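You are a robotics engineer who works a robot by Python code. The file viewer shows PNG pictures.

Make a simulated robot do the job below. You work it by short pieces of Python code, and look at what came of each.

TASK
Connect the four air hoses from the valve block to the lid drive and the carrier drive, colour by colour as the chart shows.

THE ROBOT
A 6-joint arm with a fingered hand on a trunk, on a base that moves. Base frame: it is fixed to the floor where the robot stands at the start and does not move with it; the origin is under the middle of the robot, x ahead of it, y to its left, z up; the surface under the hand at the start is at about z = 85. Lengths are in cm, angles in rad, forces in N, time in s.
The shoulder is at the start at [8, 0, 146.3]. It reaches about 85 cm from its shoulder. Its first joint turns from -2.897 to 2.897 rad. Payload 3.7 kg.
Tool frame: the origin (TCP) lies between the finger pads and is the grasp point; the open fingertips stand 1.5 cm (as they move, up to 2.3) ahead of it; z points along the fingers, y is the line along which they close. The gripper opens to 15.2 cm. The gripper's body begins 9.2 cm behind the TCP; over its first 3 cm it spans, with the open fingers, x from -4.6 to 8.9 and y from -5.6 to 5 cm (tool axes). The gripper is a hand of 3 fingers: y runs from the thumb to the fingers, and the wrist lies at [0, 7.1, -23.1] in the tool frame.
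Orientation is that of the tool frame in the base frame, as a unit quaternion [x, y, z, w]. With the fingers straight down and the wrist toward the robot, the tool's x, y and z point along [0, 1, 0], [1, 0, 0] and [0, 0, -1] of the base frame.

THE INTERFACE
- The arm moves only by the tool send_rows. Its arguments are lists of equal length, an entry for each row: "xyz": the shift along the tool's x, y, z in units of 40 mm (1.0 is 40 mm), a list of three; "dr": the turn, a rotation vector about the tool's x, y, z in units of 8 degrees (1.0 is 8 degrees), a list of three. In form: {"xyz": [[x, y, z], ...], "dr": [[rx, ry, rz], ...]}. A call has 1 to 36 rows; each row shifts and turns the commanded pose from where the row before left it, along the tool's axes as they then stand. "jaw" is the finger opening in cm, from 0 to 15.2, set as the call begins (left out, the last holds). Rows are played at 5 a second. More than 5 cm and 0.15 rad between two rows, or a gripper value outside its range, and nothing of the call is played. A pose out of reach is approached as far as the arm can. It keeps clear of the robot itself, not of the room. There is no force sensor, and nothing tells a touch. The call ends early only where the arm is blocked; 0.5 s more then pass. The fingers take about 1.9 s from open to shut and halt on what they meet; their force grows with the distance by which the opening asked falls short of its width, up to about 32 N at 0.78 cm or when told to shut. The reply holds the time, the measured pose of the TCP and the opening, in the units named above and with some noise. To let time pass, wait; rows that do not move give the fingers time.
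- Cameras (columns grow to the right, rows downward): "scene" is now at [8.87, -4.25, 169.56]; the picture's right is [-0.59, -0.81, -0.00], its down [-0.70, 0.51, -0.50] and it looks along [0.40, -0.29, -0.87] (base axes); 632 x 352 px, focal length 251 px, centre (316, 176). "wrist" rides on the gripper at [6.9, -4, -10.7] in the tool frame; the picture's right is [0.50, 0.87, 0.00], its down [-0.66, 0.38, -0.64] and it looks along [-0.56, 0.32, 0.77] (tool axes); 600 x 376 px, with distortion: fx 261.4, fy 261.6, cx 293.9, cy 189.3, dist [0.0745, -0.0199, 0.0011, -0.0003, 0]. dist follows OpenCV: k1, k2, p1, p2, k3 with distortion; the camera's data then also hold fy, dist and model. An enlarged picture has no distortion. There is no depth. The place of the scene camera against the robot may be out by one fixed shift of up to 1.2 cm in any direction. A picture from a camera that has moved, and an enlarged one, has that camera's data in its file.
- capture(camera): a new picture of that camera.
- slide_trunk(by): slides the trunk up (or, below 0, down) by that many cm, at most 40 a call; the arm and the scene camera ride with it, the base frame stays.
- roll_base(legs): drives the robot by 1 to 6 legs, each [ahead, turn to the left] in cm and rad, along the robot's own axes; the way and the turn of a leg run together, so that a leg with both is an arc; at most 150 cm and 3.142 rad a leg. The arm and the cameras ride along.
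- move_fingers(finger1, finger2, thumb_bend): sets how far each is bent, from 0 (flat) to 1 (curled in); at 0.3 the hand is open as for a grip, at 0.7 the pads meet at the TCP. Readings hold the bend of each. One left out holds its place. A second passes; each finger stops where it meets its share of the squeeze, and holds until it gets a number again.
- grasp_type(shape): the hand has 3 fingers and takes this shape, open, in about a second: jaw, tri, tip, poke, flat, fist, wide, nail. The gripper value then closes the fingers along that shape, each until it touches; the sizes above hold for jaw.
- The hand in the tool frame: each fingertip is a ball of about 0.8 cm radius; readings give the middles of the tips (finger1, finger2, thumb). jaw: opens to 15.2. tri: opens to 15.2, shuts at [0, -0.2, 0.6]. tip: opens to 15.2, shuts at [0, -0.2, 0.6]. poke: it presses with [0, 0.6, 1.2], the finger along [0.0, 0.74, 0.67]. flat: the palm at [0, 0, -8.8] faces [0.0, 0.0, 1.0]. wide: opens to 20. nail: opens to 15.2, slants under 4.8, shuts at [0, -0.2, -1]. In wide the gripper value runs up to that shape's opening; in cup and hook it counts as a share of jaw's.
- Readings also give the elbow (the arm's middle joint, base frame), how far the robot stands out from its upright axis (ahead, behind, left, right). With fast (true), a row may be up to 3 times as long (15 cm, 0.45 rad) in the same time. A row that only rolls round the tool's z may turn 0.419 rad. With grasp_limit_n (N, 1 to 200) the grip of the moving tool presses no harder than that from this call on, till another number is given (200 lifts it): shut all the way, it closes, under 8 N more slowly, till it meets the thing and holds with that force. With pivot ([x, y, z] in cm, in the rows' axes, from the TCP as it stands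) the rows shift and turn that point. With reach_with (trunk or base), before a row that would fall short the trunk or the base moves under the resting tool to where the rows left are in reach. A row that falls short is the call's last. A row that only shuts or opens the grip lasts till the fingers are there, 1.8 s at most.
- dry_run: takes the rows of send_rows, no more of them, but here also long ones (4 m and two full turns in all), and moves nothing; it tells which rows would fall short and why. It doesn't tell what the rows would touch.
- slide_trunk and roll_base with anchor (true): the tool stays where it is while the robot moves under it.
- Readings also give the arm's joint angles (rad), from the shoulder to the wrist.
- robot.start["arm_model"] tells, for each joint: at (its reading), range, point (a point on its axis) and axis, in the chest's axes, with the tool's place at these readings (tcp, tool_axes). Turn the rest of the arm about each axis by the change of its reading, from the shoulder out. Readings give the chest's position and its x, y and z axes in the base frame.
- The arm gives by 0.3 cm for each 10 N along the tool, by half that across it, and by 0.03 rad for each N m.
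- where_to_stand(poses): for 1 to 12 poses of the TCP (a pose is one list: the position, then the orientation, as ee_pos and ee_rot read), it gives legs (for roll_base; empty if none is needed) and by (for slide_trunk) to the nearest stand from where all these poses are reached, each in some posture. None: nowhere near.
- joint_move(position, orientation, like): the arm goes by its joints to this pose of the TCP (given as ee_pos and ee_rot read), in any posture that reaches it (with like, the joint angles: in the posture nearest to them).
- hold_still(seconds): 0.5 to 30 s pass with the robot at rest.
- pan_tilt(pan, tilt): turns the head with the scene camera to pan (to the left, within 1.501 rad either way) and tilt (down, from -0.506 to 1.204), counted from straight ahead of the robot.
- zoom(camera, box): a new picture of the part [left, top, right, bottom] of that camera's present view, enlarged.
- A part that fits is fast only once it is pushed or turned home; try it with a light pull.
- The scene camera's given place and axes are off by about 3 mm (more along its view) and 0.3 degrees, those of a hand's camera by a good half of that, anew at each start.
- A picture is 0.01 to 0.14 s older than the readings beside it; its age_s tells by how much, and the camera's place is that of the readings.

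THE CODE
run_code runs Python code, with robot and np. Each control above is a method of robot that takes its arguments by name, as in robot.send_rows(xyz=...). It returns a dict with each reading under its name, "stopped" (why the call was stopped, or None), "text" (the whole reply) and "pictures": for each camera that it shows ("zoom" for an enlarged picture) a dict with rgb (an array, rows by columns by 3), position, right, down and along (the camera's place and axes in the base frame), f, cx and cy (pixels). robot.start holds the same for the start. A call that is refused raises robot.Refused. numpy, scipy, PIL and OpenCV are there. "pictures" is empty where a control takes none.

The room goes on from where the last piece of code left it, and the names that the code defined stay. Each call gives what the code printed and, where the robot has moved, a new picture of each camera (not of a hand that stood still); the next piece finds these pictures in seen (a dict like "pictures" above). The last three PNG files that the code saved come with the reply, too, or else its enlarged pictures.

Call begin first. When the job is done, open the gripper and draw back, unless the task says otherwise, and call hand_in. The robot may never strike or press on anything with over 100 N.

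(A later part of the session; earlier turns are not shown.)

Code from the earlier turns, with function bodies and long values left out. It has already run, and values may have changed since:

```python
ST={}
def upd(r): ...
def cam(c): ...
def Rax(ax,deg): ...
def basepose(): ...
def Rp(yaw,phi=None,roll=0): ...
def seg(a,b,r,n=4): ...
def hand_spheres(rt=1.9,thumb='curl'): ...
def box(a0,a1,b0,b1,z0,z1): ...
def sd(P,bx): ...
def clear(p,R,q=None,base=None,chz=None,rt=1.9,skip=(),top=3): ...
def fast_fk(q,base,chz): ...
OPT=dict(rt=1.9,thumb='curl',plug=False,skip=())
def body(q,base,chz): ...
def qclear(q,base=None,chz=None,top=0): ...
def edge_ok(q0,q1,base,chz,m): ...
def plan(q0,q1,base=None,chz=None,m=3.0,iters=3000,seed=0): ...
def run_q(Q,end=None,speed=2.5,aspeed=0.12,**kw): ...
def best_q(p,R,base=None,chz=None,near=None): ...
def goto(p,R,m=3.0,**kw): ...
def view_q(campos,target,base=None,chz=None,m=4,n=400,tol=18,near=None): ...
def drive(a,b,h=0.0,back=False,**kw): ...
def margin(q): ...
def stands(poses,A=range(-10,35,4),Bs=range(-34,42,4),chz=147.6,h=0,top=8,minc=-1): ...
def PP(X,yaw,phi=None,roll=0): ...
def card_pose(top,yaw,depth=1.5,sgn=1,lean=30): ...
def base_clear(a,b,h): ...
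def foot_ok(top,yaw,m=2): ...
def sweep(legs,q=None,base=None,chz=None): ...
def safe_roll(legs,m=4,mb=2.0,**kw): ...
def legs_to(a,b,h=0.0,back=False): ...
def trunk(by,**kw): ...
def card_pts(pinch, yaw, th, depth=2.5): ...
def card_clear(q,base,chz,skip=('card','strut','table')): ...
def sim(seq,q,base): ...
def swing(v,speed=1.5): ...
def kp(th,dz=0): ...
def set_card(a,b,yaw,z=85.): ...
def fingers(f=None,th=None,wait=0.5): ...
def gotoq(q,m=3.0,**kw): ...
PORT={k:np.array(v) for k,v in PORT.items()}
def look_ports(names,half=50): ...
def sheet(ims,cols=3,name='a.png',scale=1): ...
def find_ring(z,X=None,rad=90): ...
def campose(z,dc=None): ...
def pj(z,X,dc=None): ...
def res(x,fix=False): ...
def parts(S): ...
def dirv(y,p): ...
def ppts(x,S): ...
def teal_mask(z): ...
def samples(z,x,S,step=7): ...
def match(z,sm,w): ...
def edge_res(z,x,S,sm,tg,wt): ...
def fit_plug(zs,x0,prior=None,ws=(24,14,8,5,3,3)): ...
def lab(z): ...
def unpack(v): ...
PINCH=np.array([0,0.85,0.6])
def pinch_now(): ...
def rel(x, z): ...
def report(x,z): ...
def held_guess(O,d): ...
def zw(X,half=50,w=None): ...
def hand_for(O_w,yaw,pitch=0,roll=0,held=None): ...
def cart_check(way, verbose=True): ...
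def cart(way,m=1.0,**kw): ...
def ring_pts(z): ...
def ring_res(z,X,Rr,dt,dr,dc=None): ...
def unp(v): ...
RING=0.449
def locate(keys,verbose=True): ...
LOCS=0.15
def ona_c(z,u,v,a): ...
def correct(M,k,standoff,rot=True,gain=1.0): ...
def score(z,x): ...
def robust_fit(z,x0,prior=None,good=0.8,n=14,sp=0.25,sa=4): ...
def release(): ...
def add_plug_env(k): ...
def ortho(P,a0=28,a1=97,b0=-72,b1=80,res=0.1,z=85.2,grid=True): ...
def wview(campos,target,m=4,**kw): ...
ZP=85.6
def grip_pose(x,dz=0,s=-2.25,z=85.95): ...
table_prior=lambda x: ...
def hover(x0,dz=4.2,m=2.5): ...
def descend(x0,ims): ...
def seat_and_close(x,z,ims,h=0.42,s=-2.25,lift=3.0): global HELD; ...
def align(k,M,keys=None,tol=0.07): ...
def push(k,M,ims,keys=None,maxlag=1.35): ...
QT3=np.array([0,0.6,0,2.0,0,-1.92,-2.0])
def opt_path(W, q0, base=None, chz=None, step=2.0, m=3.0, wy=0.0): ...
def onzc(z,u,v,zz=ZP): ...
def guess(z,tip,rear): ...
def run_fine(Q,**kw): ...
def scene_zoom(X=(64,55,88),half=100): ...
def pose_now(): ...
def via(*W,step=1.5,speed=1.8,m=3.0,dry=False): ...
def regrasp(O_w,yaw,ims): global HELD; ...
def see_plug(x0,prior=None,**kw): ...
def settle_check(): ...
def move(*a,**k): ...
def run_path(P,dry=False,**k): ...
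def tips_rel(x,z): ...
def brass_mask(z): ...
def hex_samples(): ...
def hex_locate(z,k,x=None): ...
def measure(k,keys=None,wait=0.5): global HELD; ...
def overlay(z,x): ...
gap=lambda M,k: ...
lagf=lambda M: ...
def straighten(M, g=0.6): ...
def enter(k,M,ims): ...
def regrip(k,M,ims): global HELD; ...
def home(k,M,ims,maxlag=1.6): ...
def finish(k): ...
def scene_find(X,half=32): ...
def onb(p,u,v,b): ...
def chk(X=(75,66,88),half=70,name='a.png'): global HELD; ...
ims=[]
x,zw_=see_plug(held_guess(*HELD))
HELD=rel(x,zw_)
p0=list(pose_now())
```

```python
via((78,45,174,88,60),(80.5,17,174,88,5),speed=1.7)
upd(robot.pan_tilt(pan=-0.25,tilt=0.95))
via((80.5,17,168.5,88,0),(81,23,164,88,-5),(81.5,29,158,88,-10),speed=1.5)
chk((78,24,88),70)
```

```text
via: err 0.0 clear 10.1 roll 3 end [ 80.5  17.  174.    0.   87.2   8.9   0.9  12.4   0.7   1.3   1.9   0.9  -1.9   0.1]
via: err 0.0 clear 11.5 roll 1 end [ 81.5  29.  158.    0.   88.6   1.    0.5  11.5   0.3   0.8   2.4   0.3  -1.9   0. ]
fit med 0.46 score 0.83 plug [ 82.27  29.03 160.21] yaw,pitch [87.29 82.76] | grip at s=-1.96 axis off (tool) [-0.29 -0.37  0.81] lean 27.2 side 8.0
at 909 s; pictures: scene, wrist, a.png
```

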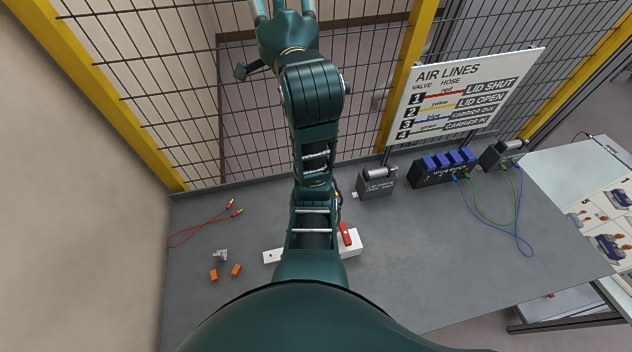

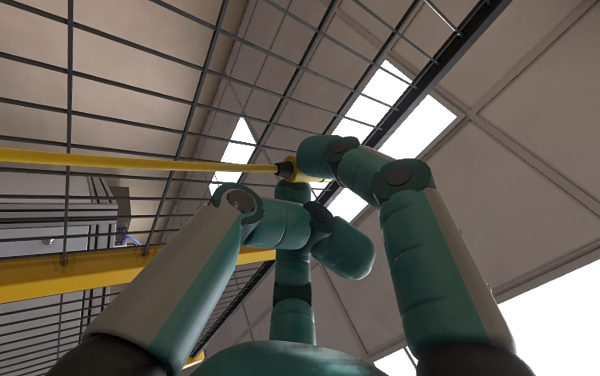

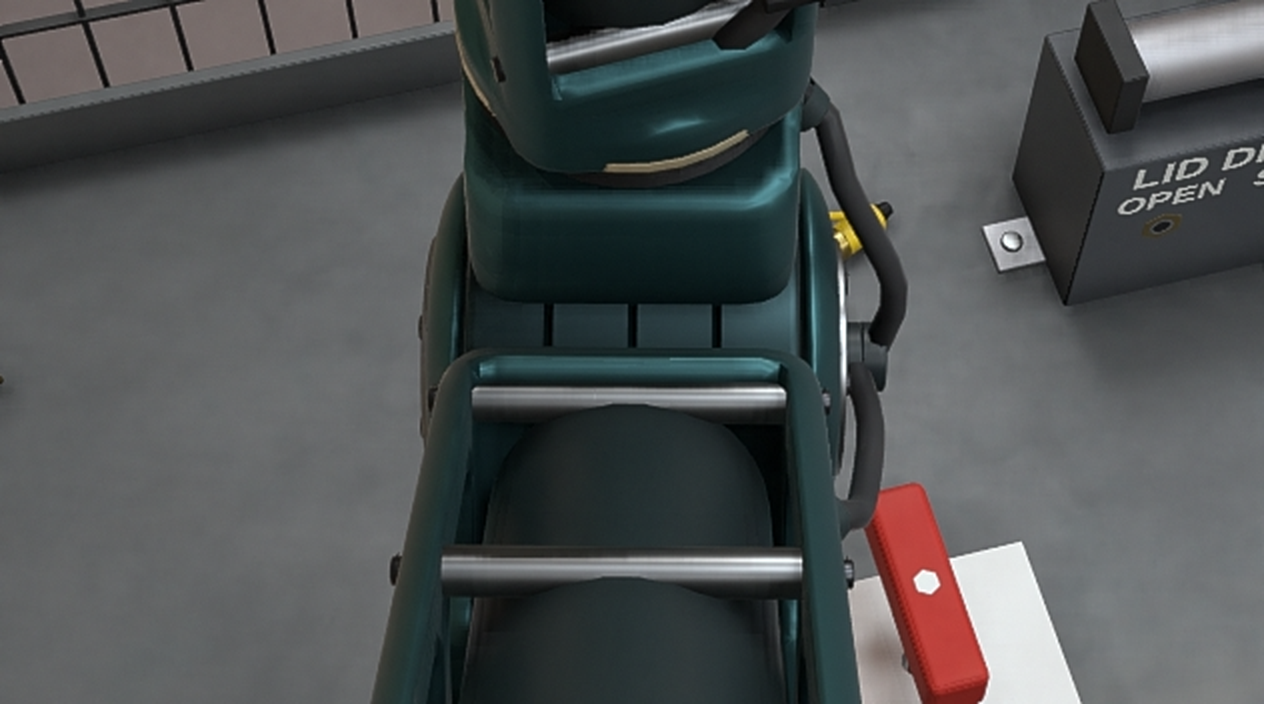

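```python
via((79,37,148,88,-30),(73,36,141,85,-50),(72,18,124,70,-85),(70,5,110,45,-100),(63,-8,94,10,-105),speed=2.4)
chk((74,14,88),100)
```

```text
via: err 0.3 clear 3.0 roll 9 end [  63.    -8.    94.     0.1   13.8 -102.     2.2    3.1    0.8    0.5    1.    -0.    -1.5    1. ]
fit med 0.51 score 0.76 plug [ 62.42 -10.32  93.6 ] yaw,pitch [-99.24  20.43] | grip at s=-1.91 axis off (tool) [-0.36 -0.46  1.21] lean 21.6 side 3.4
at 925 s; pictures: scene, wrist, a.png
```

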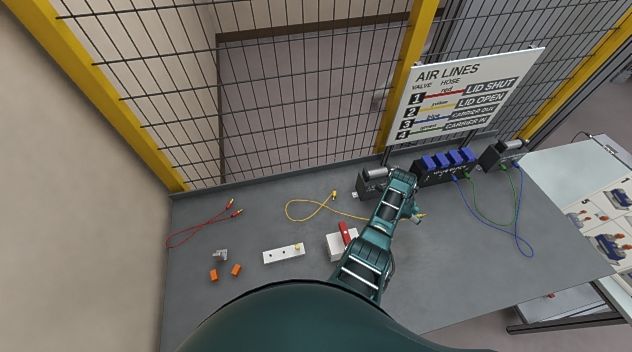

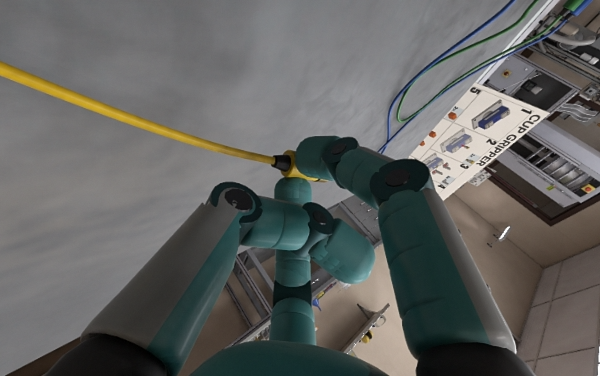

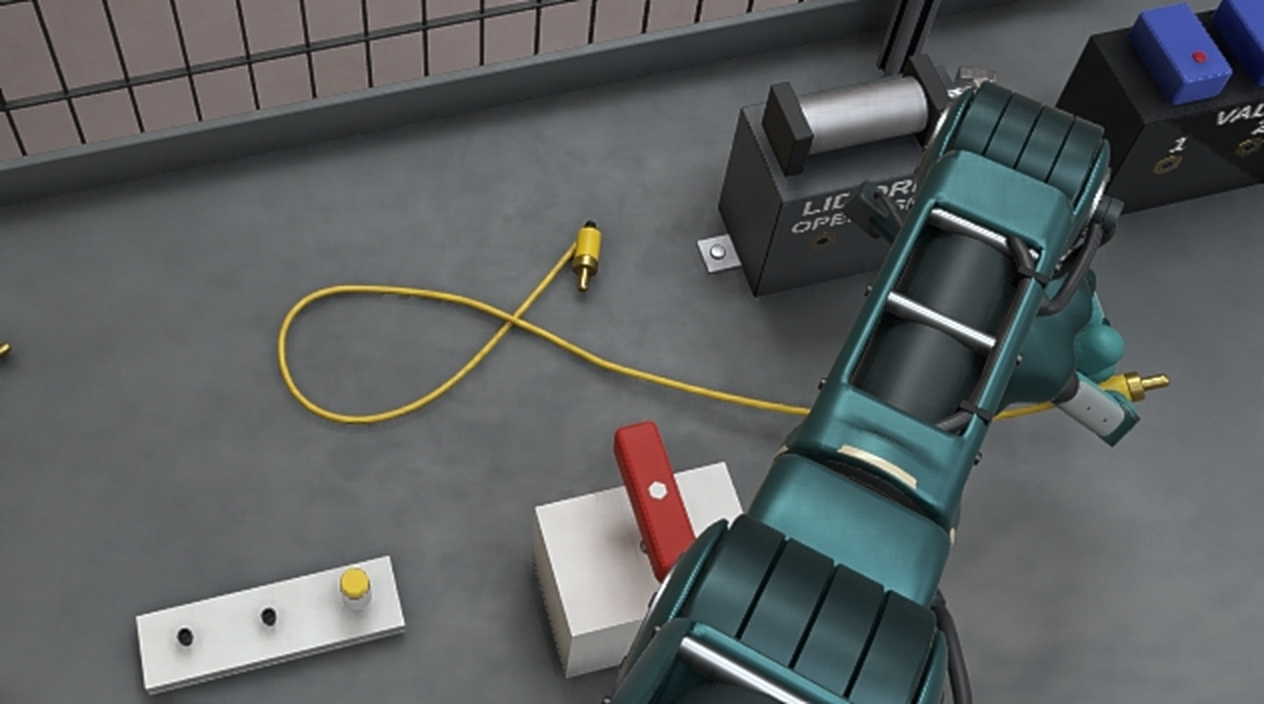

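```python
P=hand_for([60,-8,ZP+0.05],-105,1.5)
c=cart_check([P]);print(c and c[1:])
if c is None:
    trunk(-4);c=cart_check([P])
run_path(c[0])
x,z=see_plug(held_guess(*HELD))
fingers(0.635,wait=1.0);fingers(0.615,wait=0.5);OPT.update(rt=2.6,plug=False)
x,z=see_plug(x,table_prior);XH=x.copy()
cart([(ST['cp']+[0,0,6],ST['cR'])],m=-1)
```

```text
no ik at [61.18 -5.26 87.11] q [ 0.87  0.75  0.    0.45  0.2  -1.32  0.94]
None
t 926.0 p [63.35 -7.04 89.96] cmd [63.35 -7.04 89.96] rot err deg 0.0 open 3.9 q [ 0.77  0.55  0.    1.   -0.01 -1.49  1.02] base [22.68 35.31] 0.006 chestz 143.49 stopped None
path ok: margin 0.25 (0.98, 'table', 'plug') end q [ 0.9   0.69  0.    0.7   0.25 -1.55  0.98] 6 rows
t 927.6 p [61.21 -5.2  87.21] cmd [61.18 -5.26 87.11] rot err deg 0.36 open 3.91 q [ 0.9   0.69  0.    0.7   0.25 -1.56  0.98] base [22.68 35.31] 0.006 chestz 143.49 stopped None
fit med 0.44 score 0.84 plug [60.17 -7.95 85.84] yaw,pitch [-105.05    1.9 ] | grip at s=-1.78 axis off (tool) [-0.25 -0.4   1.09] lean 20.8 side 3.4
bend [0.63, 0.63, 1.0] [[1.87, 1.1, 0.65], [-1.86, 1.07, 0.57], [-0.03, 3.04, -4.08]]
bend [0.61, 0.61, 1.0] [[2.26, 1.28, 0.67], [-2.14, 1.23, 0.69], [0.01, 2.92, -4.03]]
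fit med 0.06 score 0.25 plug [60.64 -6.7  85.64] yaw,pitch [-124.46  -11.7 ] | grip at s=-0.76 axis off (tool) [ 0.12 -0.63  0.96] lean 35.0 side -15.7
Traceback (most recent call last):
  File "code155", line 8, in <module>
    x,z=see_plug(x,table_prior);XH=x.copy()
        ~~~~~~~~^^^^^^^^^^^^^^^
  File "code106", line 7, in see_plug
    Image.fromarray(overlay(z,x)).save('bad.png');raise RuntimeError('bad fit')
                                                  ^^^^^^^^^^^^^^^^^^^^^^^^^^^^^
RuntimeError: bad fit
at 932 s; pictures: scene, wrist, bad.png
```

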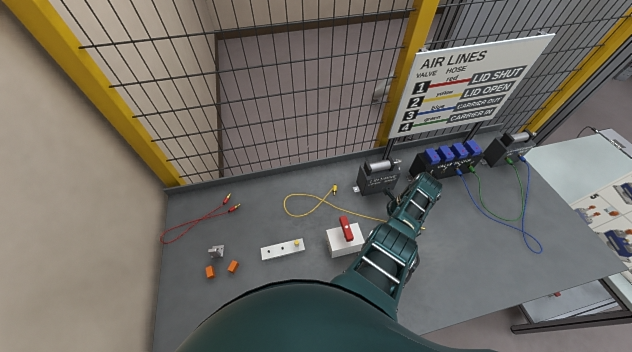

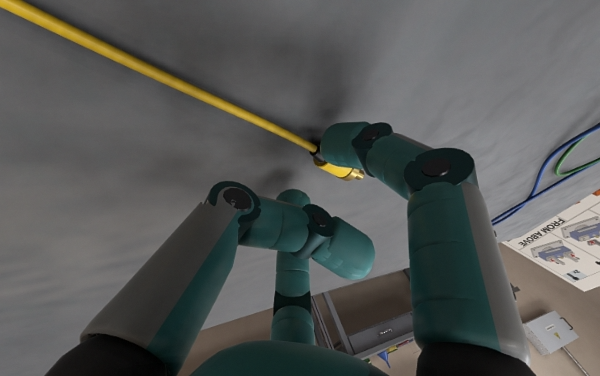

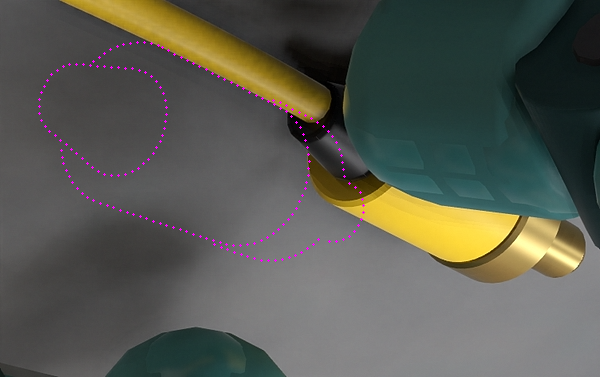

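```python
cart([(ST['cp']+[0,1,7],ST['cR'])],m=-1)
upd(robot.hold_still(seconds=1.0))
z=scene_find((81,16,ZP),24);
w=cam('wrist')
```

```text
path ok: margin 0.09 (2.77, 'table', 'f1') end q [ 0.88  0.6   0.    1.13  0.26 -1.88  1.08] 6 rows
t 934.7 p [61.09 -4.14 94.07] cmd [61.18 -4.26 94.11] rot err deg 0.37 open 3.85 q [ 0.89  0.61  0.    1.13  0.27 -1.89  1.08] base [22.68 35.31] 0.006 chestz 143.49 stopped None
at 936 s; pictures: scene, wrist, a.png
```

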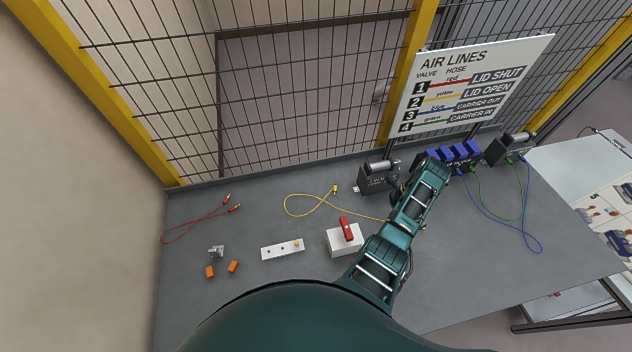

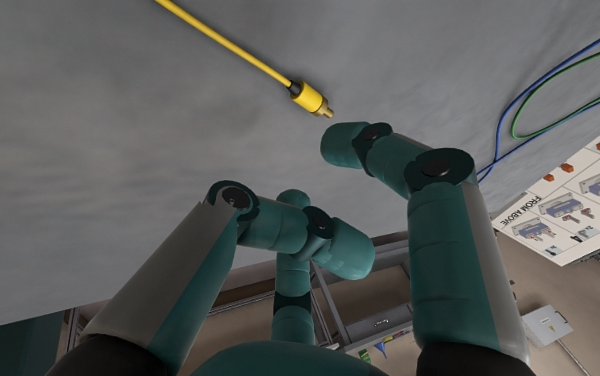

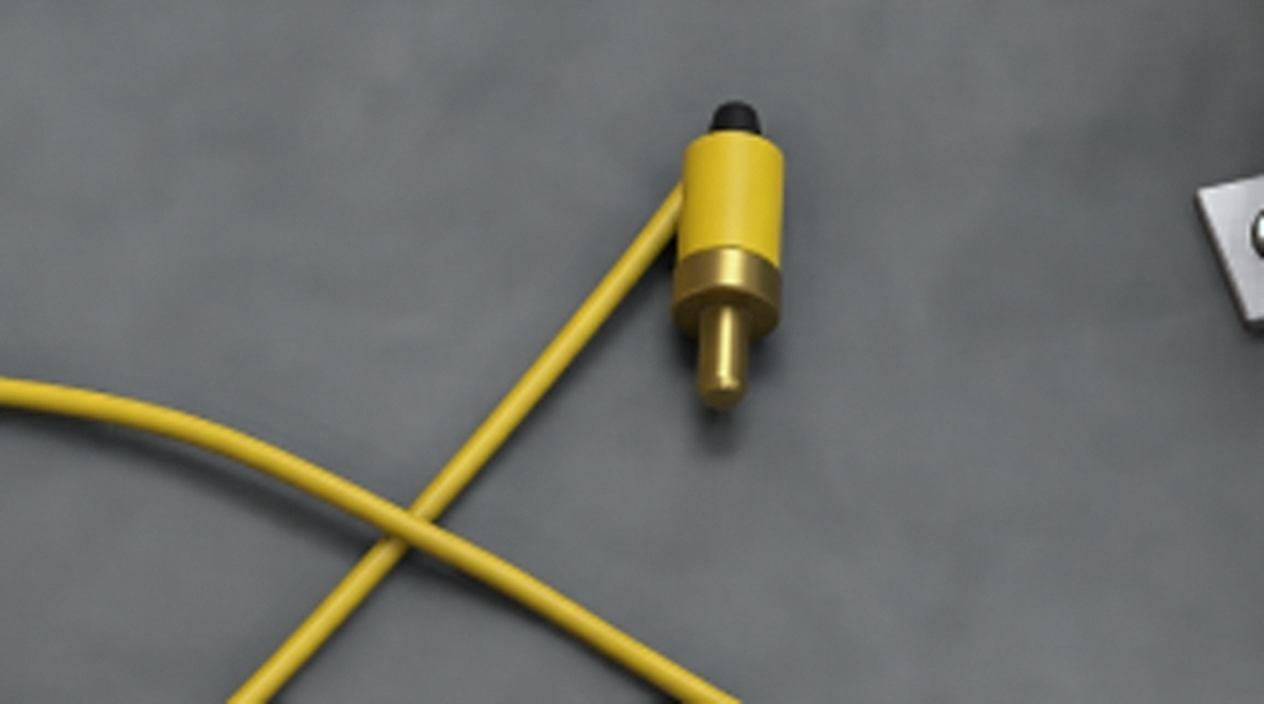

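```python
xh=guess(w,(331,115),(291,84));print(xh,np.degrees(xh[3]))
xt=guess(z,(720/2,398/2),(735/2,108/2));print(xt,np.degrees(xt[3]))
print(PORT)
poses=[grip_pose(xh),grip_pose(xh,4.2)]+[PP([a,b,zz],0) for b in (-26.5,1.7) for a,zz in ((70,90.8),(75,90.3),(72.5,94))]
print(stands(poses,A=range(10,34,2),Bs=range(-24,6,3),chz=147.4,top=12))
print(stands(poses+[grip_pose(xt)[:1]+(Rp(3),)],A=range(10,36,2),Bs=range(-24,6,3),chz=143.5,top=12))
```

```text
len 5.03917660364476
[ 59.34 -10.18  85.6   -2.11   0.02] -120.87674580467605
len 5.0688365396594195
[81.55 14.39 85.6   2.81  0.02] 161.27706551144803
{'open': array([77.1,  1.7, 90.3]), 'shut': array([77.1, -4.3, 90.3]), 'v1': array([ 77.1 , -20.88,  90.3 ]), 'v2': array([ 77.1 , -26.48,  90.3 ]), 'v3': array([ 77.1 , -32.08,  90.3 ]), 'v4': array([ 77.1 , -37.68,  90.3 ]), 'cin': array([ 77.1 , -54.29,  90.3 ]), 'cout': array([ 77.1 , -60.29,  90.3 ])}
[(0.16, 14, -12), (0.15, 14, -15), (0.12, 16, -12), (0.1, 16, -15), (0.1, 14, -9), (0.09, 16, -9), (0.08, 18, -12), (0.08, 16, -6), (0.08, 16, -18), (0.06, 18, -9), (0.06, 18, -15), (0.05, 18, -18)]
[]
at 936 s; pictures: none, as the robot has not moved
```

```python
print(LOCS,RING)
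gotoq(QT3,m=5,quiet=True);trunk(147.6-basepose()[1])
L=[[-14,0]];s=sweep(L);a,b,h=s[2]
safe_roll(L)
L=legs_to(6,-12,0);print(L);safe_roll(L)
print(legs_to(15,-12,0))
```

```text
0.15 0.449
t 946.4 p [ 80.25  44.54 122.28] cmd [ 80.25  44.54 122.28] rot err deg 0.0 open 3.85 q [-0.    0.61  0.    2.   -0.   -1.94 -2.  ] base [22.68 35.31] 0.006 chestz 147.21 stopped None
sweep ((12.96, 'fence', 'th'), 6.6, array([ 8.99, 35.34,  0.01]))
t 948.4 p [ 66.48  44.33 122.43] cmd [ 66.48  44.33 122.43] rot err deg 0.0 open 3.85 q [ 0.    0.61  0.    2.    0.01 -1.93 -2.  ] base [ 8.9  35.61] 0.01 chestz 147.25 stopped None
chest ((np.float64(9.069316788598924), np.float64(35.41221248366215), np.float64(0.006429206244475183)), np.float64(147.25)) stands out [59.9, 26.8, 30.4, 30.4]
[[0, np.float64(-1.6418721649231318)], [np.float64(47.511457545993096), 0], [0, np.float64(1.6354429586786567)]]
sweep ((20.15, 'keyh', 'f1'), 9.0, array([  6., -12.,  -0.]))
t 959.1 p [ 62.28  -5.79 122.37] cmd [ 62.28  -5.79 122.37] rot err deg 0.0 open 3.87 q [ 0.    0.61  0.    2.    0.01 -1.93 -2.  ] base [  4.58 -12.53] -0.044 chestz 147.35 stopped None
chest ((np.float64(4.55481952936427), np.float64(-12.267722651532429), np.float64(-0.03791430492416836)), np.float64(147.35)) stands out [59.9, 26.8, 30.4, 30.4]
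[[0, np.float64(0.06353990782993346)], [np.float64(10.44861093554036), 0], [0, np.float64(-0.0256256029057651)]]
at 959 s; pictures: scene, wrist
```

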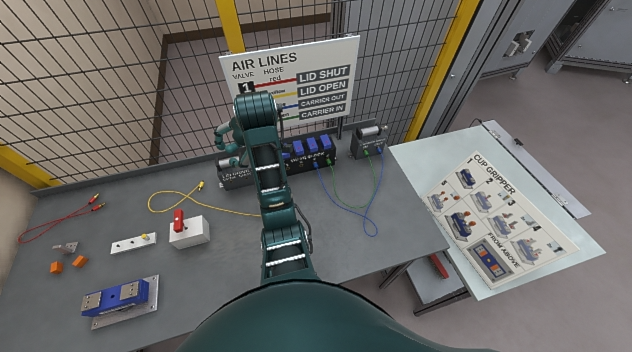

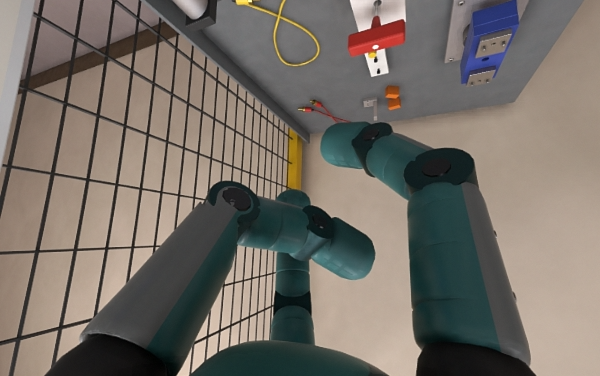

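```python
safe_roll([[11,0.04]])
ims=[];SV=[]
for X in ([68,-1,92],[69,-6,91],[70,2,91]):
    q=best_q(*PP(X,0,36))
    if not SV: gotoq(q,m=3,quiet=True)
    else: cart([PP(X,0,36)],quiet=True)
    Z=look_ports(['open','shut']);SV+=Z
    for z in Z:
        z['e']=find_ring(z);ims.append(z['rgb'])
        print(X,z['name'],None if z['e'] is None else ona_c(z,*z['e'][0],77.1))
sheet(ims,3,scale=1)
```

```text
sweep ((13.85, 'chart', 'th'), 22.3, array([ 15.55, -12.46,   0.  ]))
t 961.0 p [ 72.86  -3.8  122.33] cmd [ 72.86  -3.8  122.33] rot err deg 0.0 open 3.88 q [ 0.    0.61  0.    2.    0.01 -1.93 -2.  ] base [ 15.62 -12.47] -0.001 chestz 147.32 stopped None
chest ((np.float64(15.34466208276131), np.float64(-12.42865019082391), np.float64(0.0014044991172194043)), np.float64(147.32)) stands out [59.9, 26.8, 30.4, 30.4]
[68, -1, 92] open None
[68, -1, 92] shut [77.1  -4.32 90.17]
path ok: margin 0.21 (5.56, 'table', 'f1') end q [-0.17  0.22  0.    1.44  0.01 -1.73  0.17] 5 rows
[69, -6, 91] open [77.1   1.78 90.21]
[69, -6, 91] shut None
path ok: margin 0.24 (3.04, 'key', 'cam') end q [-0.36  0.32  0.    1.3   0.03 -1.69  0.37] 7 rows
[70, 2, 91] open None
[70, 2, 91] shut None
at 970 s; pictures: scene, wrist, a.png
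```

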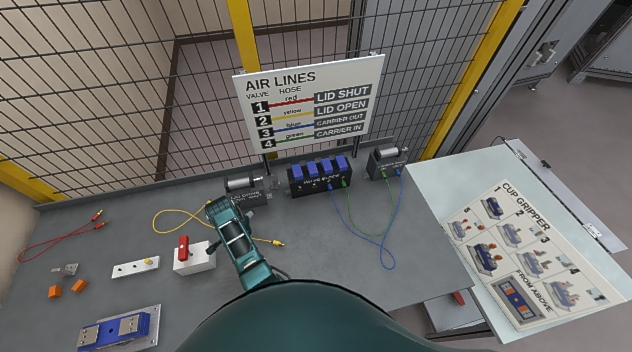

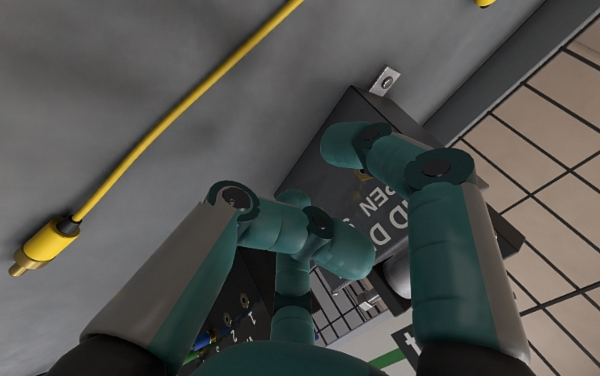

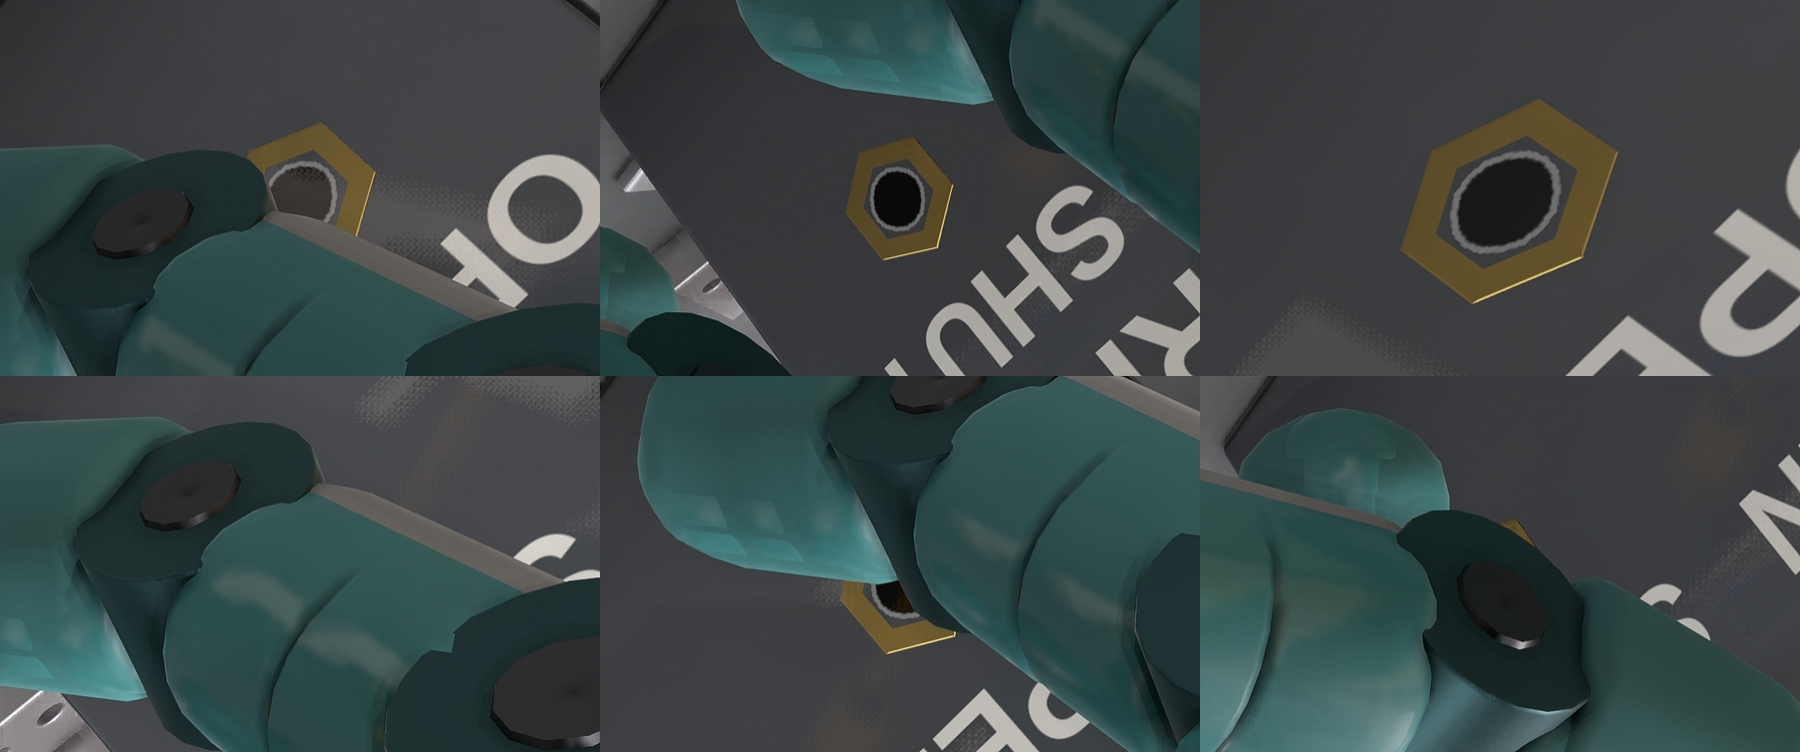

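```python
PORT['open'][1]=1.73;PORT['shut'][1]=-4.27
cart([PP([64,-6,97],-20,42)],quiet=True)
w=hover(xh,4.2)
ims=[];x,z=descend(xh,ims);sheet(ims,2)
```

```text
path ok: margin 0.09 (3.84, 'key', 'cam') end q [-0.33  0.07  0.    1.83 -0.02 -1.88  0.67] 9 rows
t 976.3 p [61.13 -7.2  90.19] cmd [61.03 -7.36 90.24] rot err deg 0.23 open 3.86 q [-0.24  0.36  0.    1.23  0.13 -1.47  2.34] base [ 15.61 -12.47] -0.001 chestz 147.29 stopped None
fit med 0.48 score 0.93 plug [59.89 -9.98 85.64] yaw,pitch [-119.47    1.13] | grip at s=-1.67 axis off (tool) [ 0.21 -2.18  3.95] lean 28.9 side 1.3
path ok: margin 0.53 (1.76, 'lid', 'cam') end q [-0.24  0.39  0.    1.13  0.13 -1.4   2.31] 3 rows
t 978.1 p [61.59 -7.13 88.53] cmd [61.51 -7.12 88.54] rot err deg 0.24 open 3.86 q [-0.24  0.39  0.    1.12  0.13 -1.4   2.31] base [ 15.61 -12.47] -0.001 chestz 147.28 stopped None
fit med 0.35 score 0.91 plug [ 59.73 -10.    85.65] yaw,pitch [-119.21    1.46] | grip at s=-2.07 axis off (tool) [-0.13 -0.48  0.88] lean 28.7 side 0.3
at 980 s; pictures: scene, wrist, a.png
```

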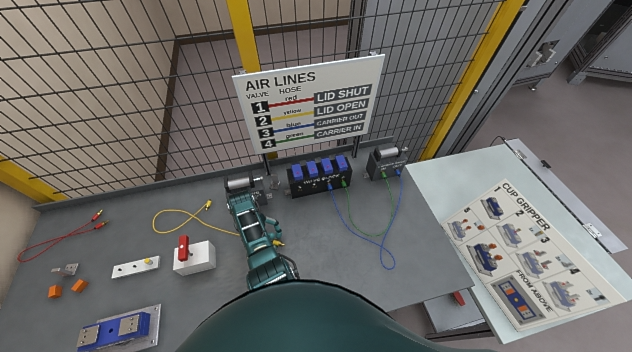

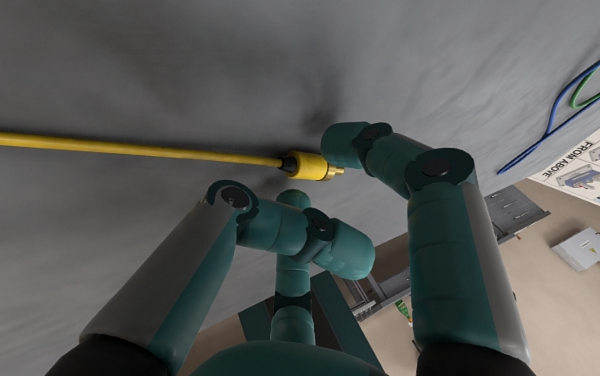

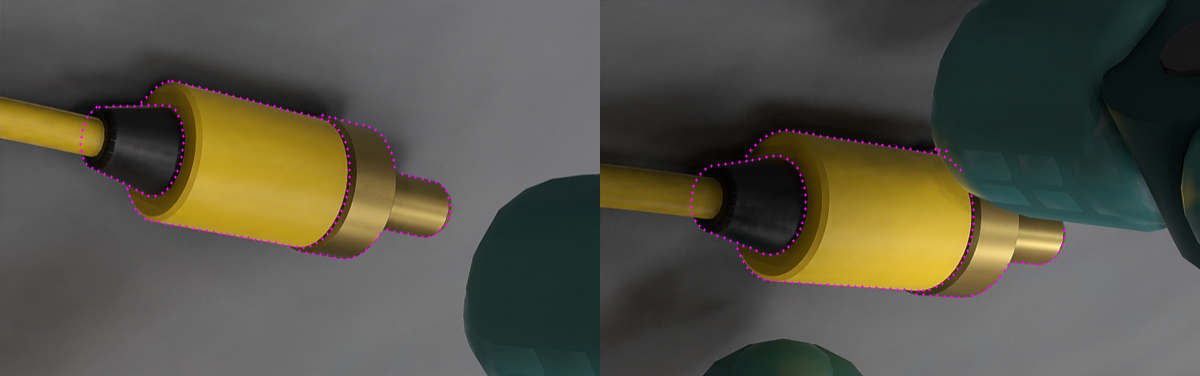

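```python
ims=[];x,z=seat_and_close(x,z,ims,h=0.36)
cart([hand_for([59,-22,89.5],-95,3),hand_for([61,-28,90.5],-55,5),hand_for([67,-27.5,90.5],-12,3),hand_for([73.3,PORT['v2'][1],90.3],0)],quiet=True)
M=measure('v2');ims.append(overlay(M['z'],M['x']));sheet(ims,3)
```

```text
fit med 0.52 score 0.93 plug [ 59.9  -10.06  85.65] yaw,pitch [-119.15    1.37] | grip at s=-2.29 axis off (tool) [-0.01 -0.2   0.37] lean 28.7 side 0.3
bend [0.66, 0.66, 1.0] [[1.48, 0.96, 0.58], [-1.53, 0.92, 0.49], [0.02, 2.98, -3.87]]
bend [0.69, 0.64, 1.0] [[0.9, 0.48, 0.58], [-1.63, 0.9, 0.76], [0.05, 2.92, -3.99]]
fit med 0.49 score 0.91 plug [59.91 -9.7  85.61] yaw,pitch [-112.9     1.01] | grip at s=-1.95 axis off (tool) [-0.36 -0.26  0.55] lean 29.1 side 6.7
fit med 0.26 score 0.83 plug [59.9  -9.67 88.27] yaw,pitch [-108.91    1.79] | grip at s=-1.97 axis off (tool) [-0.51 -0.27  0.71] lean 28.3 side 10.6
[[0.84, 0.52, 0.47], [-1.75, 1.02, 0.72], [0.05, 2.92, -3.99]]
path ok: margin 0.12 (1.84, 'p_v3', 'f2') end q [ 0.29  0.45  0.    1.14 -0.02 -1.79 -0.1 ] 32 rows
rings ['v1'] dt [ 0.03 -0.01  0.13] res 0.007 
  fit 0.93 tip-port [-2.31  0.12  0.14] gap 3.71 yaw,pitch [0.62 2.18] | s -1.92 off 0.77 lean 25.7 side 11.1 lag [0.11 0.05 0.02]
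at 994 s; pictures: scene, wrist, a.png
```

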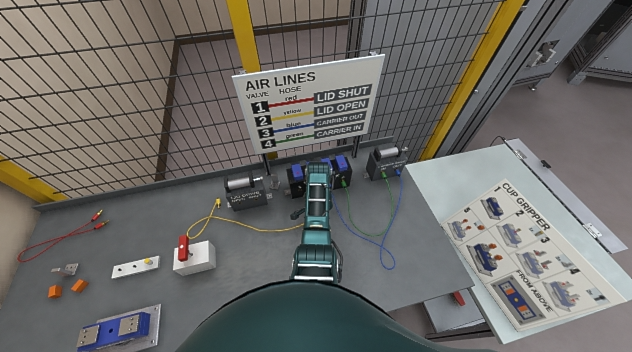

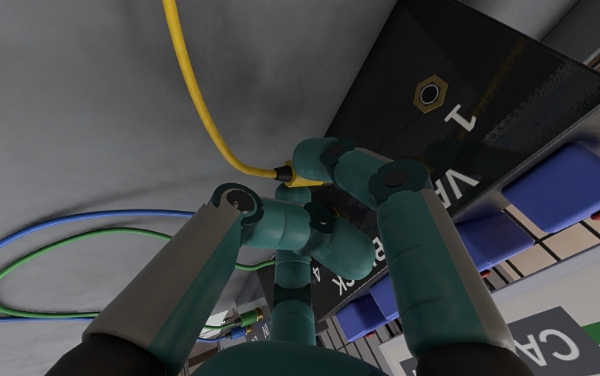

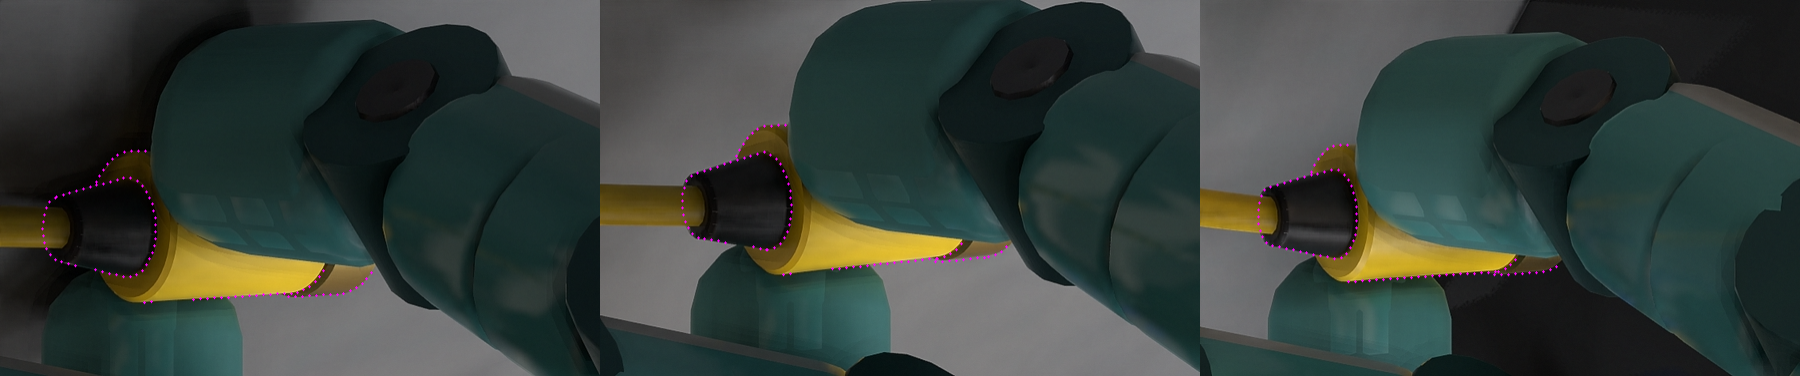

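```python
ims=[];M=align('v2',M);M=enter('v2',M,ims);sheet(ims,2)
```

```text
rings ['v1'] dt [ 0.01  0.08 -0.15] res 0.007 hex not seen 
  fit 0.90 tip-port [-1.35 -0.04  0.  ] gap 2.76 yaw,pitch [-0.    0.17] | s -1.92 off 0.77 lean 25.7 side 11.0 lag [0.05 0.02 0.02]
rings ['v1'] dt [ 0.   -0.02  0.  ] res 0.006 hex not seen 
  fit 0.92 tip-port [-0.34  0.   -0.04] gap 1.75 yaw,pitch [0.17 0.38] | s -1.91 off 0.77 lean 25.4 side 11.2 lag [ 0.11  0.   -0.05]
rings ['v1'] dt [ 0.    0.09 -0.01] res 0.007 hex not seen 
  fit 0.93 tip-port [ 0.33 -0.04  0.05] gap 1.07 yaw,pitch [0.21 2.12] | s -1.88 off 0.81 lean 23.7 side 11.3 lag [ 0.15  0.02 -0.04]
rings ['v1'] dt [-0.04 -0.07 -0.03] res 0.007 hex not seen 
  fit 0.92 tip-port [ 0.69 -0.    0.07] gap 0.71 yaw,pitch [0.9  1.35] | s -1.83 off 0.78 lean 24.3 side 11.8 lag [ 0.06 -0.01 -0.07]
at 1000 s; pictures: scene, wrist, a.png
```

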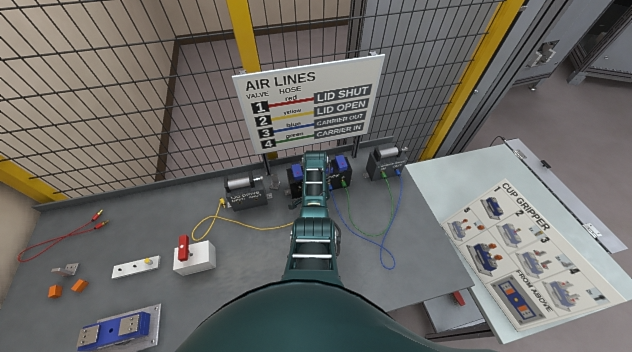

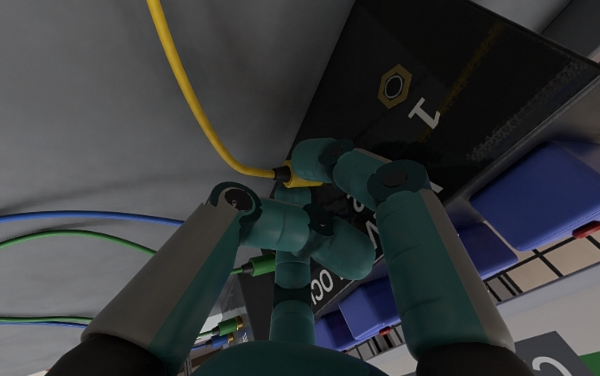

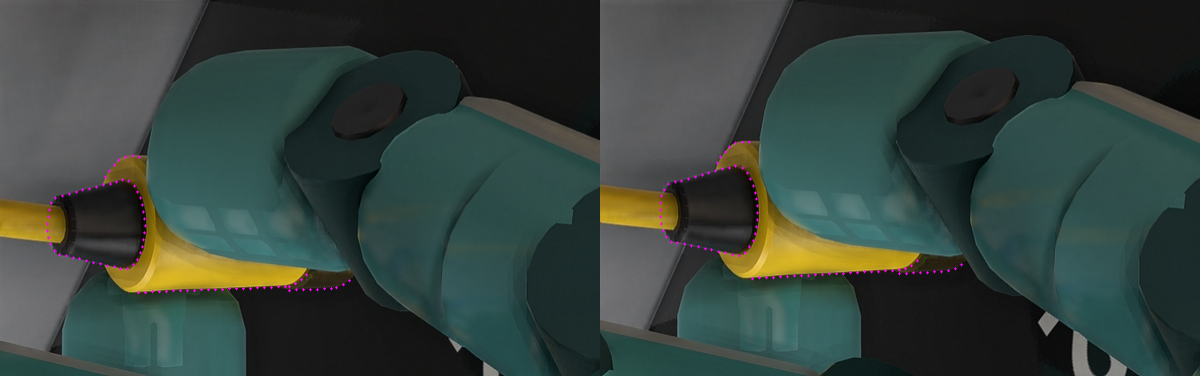

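```python
def regrip(k,M,ims):
    global HELD
    lag=lagf(M);move(ST['cp']+[min(0,lag[0]+0.1),0,0],quiet=True)
    b=ST['r']['bend'];fingers([min(0.645,b[0]-0.02),min(0.645,b[1]-0.02)],wait=0.5);M=measure(k)
    want=M['O']-M['d']*2.15+[0,0,0.05];have=M['z']['tp']+M['dt']+M['z']['tR']@PINCH
    X=M['x'].copy();Rn=Rp(0)
    p0,R0=ST['cp'].copy(),ST['cR'].copy();pin=p0+R0@PINCH+want-have
    move(pin-Rn@PINCH,Rn,step=0.4,astep=0.05,quiet=True)
    fingers(0.645,wait=0.5)
    x,z=see_plug(X);HELD=rel(x,z);ims.append(overlay(z,x))
    fingers(0.74,wait=1.0);M=measure(k);ims.append(overlay(M['z'],M['x']));print(ST['r']['fingertips']);return M
move(ST['cp']+[0.2,0,0]+straighten(M),step=0.3,quiet=True);M=measure('v2')
ims=[];M=regrip('v2',M,ims);sheet(ims,2)
```

```text
rings ['v1'] dt [-0.05 -0.09 -0.09] res 0.007 hex not seen 
  fit 0.89 tip-port [0.7  0.03 0.1 ] gap 0.71 yaw,pitch [0.35 0.39] | s -1.82 off 0.76 lean 25.2 side 11.5 lag [-0.1   0.02 -0.03]
bend [0.64, 0.62, 1.0] [[1.79, 0.94, 0.65], [-1.98, 1.2, 0.52], [0.0, 3.04, -4.07]]
rings ['v1'] dt [-0.03  0.06 -0.04] res 0.007 hex n=32 dt [ 0.03  0.04 -0.09] res 0.025 
  fit 0.92 tip-port [0.68 0.06 0.1 ] gap 0.72 yaw,pitch [-0.76  0.81] | s -1.52 off 0.79 lean 25.1 side 10.2 lag [ 0.18 -0.01 -0.02]
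bend [0.64, 0.64, 1.0] [[1.79, 0.94, 0.65], [-1.69, 0.97, 0.55], [-0.06, 2.99, -3.99]]
fit med 0.49 score 0.88 plug [ 76.46 -26.49  90.27] yaw,pitch [0.29 1.82] | grip at s=-2.29 axis off (tool) [ 0.   -0.05  0.09] lean 27.9 side 0.2
bend [0.66, 0.67, 1.0] [[1.33, 0.8, 0.77], [-1.21, 0.78, 0.71], [0.03, 2.92, -4.06]]
rings ['v1'] dt [-0.04  0.05  0.06] res 0.006 hex n=19 dt [0.05 0.03 0.01] res 0.021 
  fit 0.86 tip-port [0.71 0.02 0.07] gap 0.69 yaw,pitch [-0.04  3.47] | s -2.25 off 0.25 lean 26.3 side -0.2 lag [ 0.1  -0.08 -0.02]
[[1.33, 0.8, 0.77], [-1.21, 0.78, 0.71], [0.03, 2.97, -3.96]]
at 1010 s; pictures: scene, wrist, a.png
```

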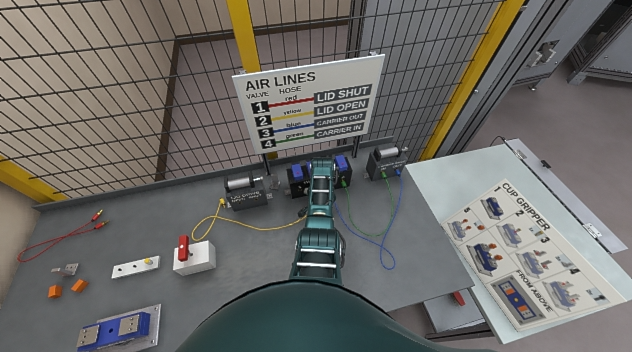

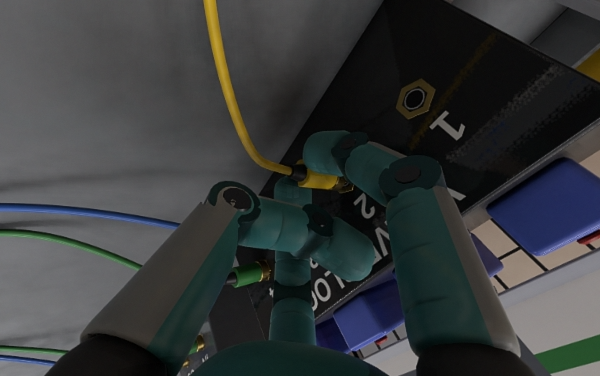

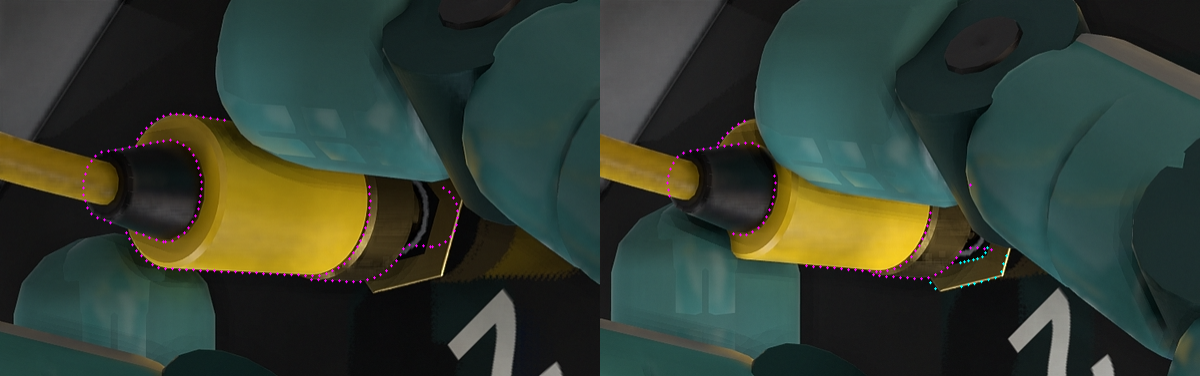

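```python
ims=[];M=home('v2',M,ims);sheet(ims,2)
```

```text
rings ['v1'] dt [0.01 0.01 0.05] res 0.006 hex n=17 dt [0.06 0.04 0.02] res 0.022 
  fit 0.87 tip-port [0.65 0.02 0.09] gap 0.75 yaw,pitch [-0.31  2.46] | s -2.25 off 0.26 lean 27.3 side -0.4 lag [ 0.04 -0.06 -0.07]
rings ['v1'] dt [-0.05  0.06 -0.03] res 0.006 hex n=17 dt [ 0.03  0.06 -0.09] res 0.030 
  fit 0.88 tip-port [0.69 0.02 0.09] gap 0.72 yaw,pitch [-0.92  1.9 ] | s -2.22 off 0.27 lean 27.6 side -0.9 lag [-0.14 -0.02 -0.1 ]
rings ['v1'] dt [-0.06  0.12  0.05] res 0.006 hex n=19 dt [ 0.05  0.09 -0.02] res 0.023 
  fit 0.87 tip-port [0.79 0.   0.05] gap 0.61 yaw,pitch [-1.3   1.29] | s -2.20 off 0.27 lean 28.2 side -1.3 lag [-0.26  0.02 -0.14]
rings ['v1'] dt [-0.02 -0.01  0.02] res 0.006 hex n=18 dt [ 0.01  0.04 -0.  ] res 0.021 
  fit 0.87 tip-port [0.82 0.02 0.08] gap 0.58 yaw,pitch [-0.86  1.38] | s -2.17 off 0.27 lean 27.9 side -0.9 lag [-0.46  0.03 -0.15]
rings ['v1'] dt [-0.01  0.    0.07] res 0.006 hex n=20 dt [0.04 0.02 0.03] res 0.026 
  fit 0.87 tip-port [0.89 0.03 0.08] gap 0.51 yaw,pitch [-1.1  0.6] | s -2.14 off 0.26 lean 28.5 side -1.2 lag [-0.6   0.08 -0.15]
rings ['v1'] dt [ 0.06 -0.07 -0.01] res 0.007 hex n=14 dt [ 0.03  0.03 -0.02] res 0.028 
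  fit 0.84 tip-port [ 1.23 -0.    0.14] gap 0.18 yaw,pitch [-0.7   0.96] | s -2.18 off 0.28 lean 28.4 side -0.7 lag [-0.56  0.07 -0.11]
rings ['v1'] dt [ 0.02 -0.06  0.05] res 0.007 hex n=17 dt [-0.  0. -0.] res 0.038 
  fit 0.81 tip-port [ 1.34 -0.01  0.08] gap 0.06 yaw,pitch [-0.17  0.34] | s -2.18 off 0.30 lean 28.7 side -0.3 lag [-0.68  0.05 -0.13]
rings ['v1'] dt [ 0.02 -0.06  0.05] res 0.007 hex not seen 
  fit 0.83 tip-port [ 1.32 -0.01  0.09] gap 0.08 yaw,pitch [-0.4   0.19] | s -2.13 off 0.26 lean 28.8 side -0.5 lag [-0.85  0.06 -0.15]
rings ['v1'] dt [-0.1   0.02 -0.06] res 0.007 hex not seen 
  fit 0.83 tip-port [ 1.35 -0.    0.06] gap 0.06 yaw,pitch [-0.24  0.28] | s -2.23 off 0.31 lean 29.4 side -0.4 lag [-0.03  0.02 -0.07]
rings ['v1'] dt [ 0.08 -0.06  0.1 ] res 0.007 hex not seen 
  fit 0.81 tip-port [1.29 0.01 0.11] gap 0.11 yaw,pitch [ 0.12 -0.56] | s -2.30 off 0.34 lean 30.3 side -0.1 lag [0.25 0.01 0.06]
PULL TEST True gap 0.11 pull lag 0.25
at 1021 s; pictures: scene, wrist, a.png
```

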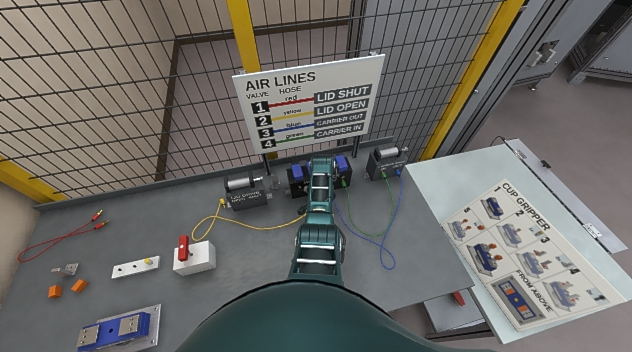

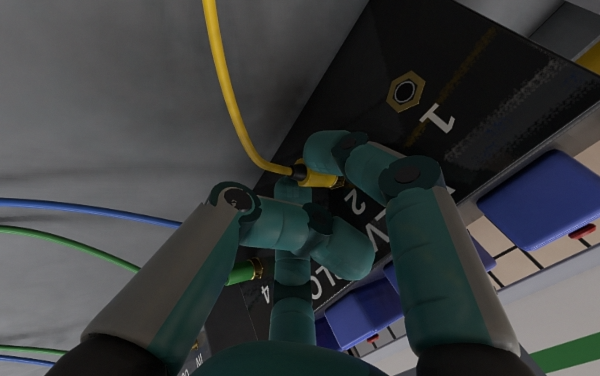

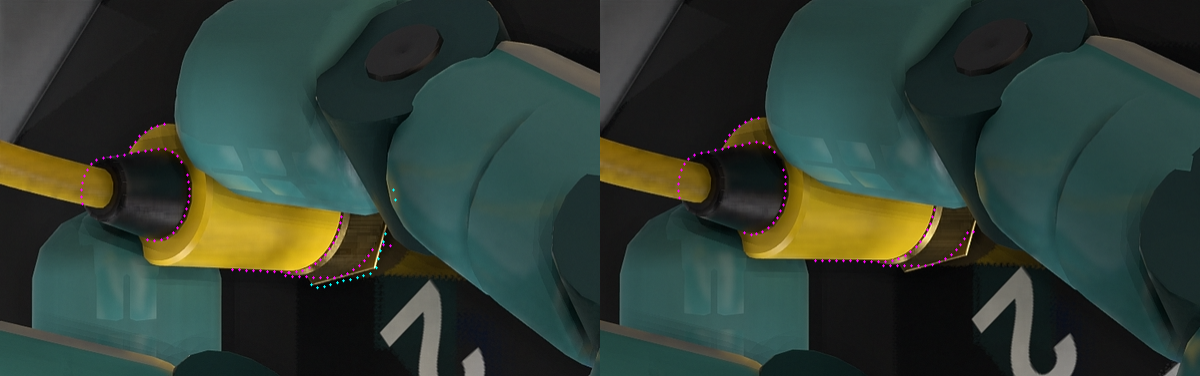

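```python
finish('v2')
cart([(ST['cp']+[-5,0,7],Rax('y',-14)@ST['cR'])],quiet=True)
z=scene_find((77,14,ZP),48)
```

```text
bend [0.64, 0.64, 0.99] [[1.72, 1.05, 0.59], [-1.66, 1.02, 0.68], [0.0, 3.05, -3.98]]
bend [0.61, 0.61, 1.0] [[2.16, 1.29, 0.54], [-2.21, 1.32, 0.66], [-0.03, 2.92, -3.97]]
path ok: margin 0.20 (1.5, 'valve', 'f1') end q [ 0.32  0.45  0.    1.22 -0.03 -1.77 -0.32] 4 rows
t 1025.4 p [ 72.56 -26.48  94.03] cmd [ 72.66 -26.47  94.22] rot err deg 0.13 open 3.88 q [ 0.32  0.46  0.    1.21 -0.03 -1.77 -0.33] base [ 15.61 -12.47] -0.001 chestz 147.33 stopped None
v2 seat [-0.28 -0.01  0.16] [-0.15 -1.05] 0.83
path ok: margin 0.10 (2.92, 'valve', 'f1') end q [ 0.42  0.18  0.    1.82  0.06 -1.87 -0.39] 7 rows
at 1027 s; pictures: scene, wrist, b.png, a.png
```

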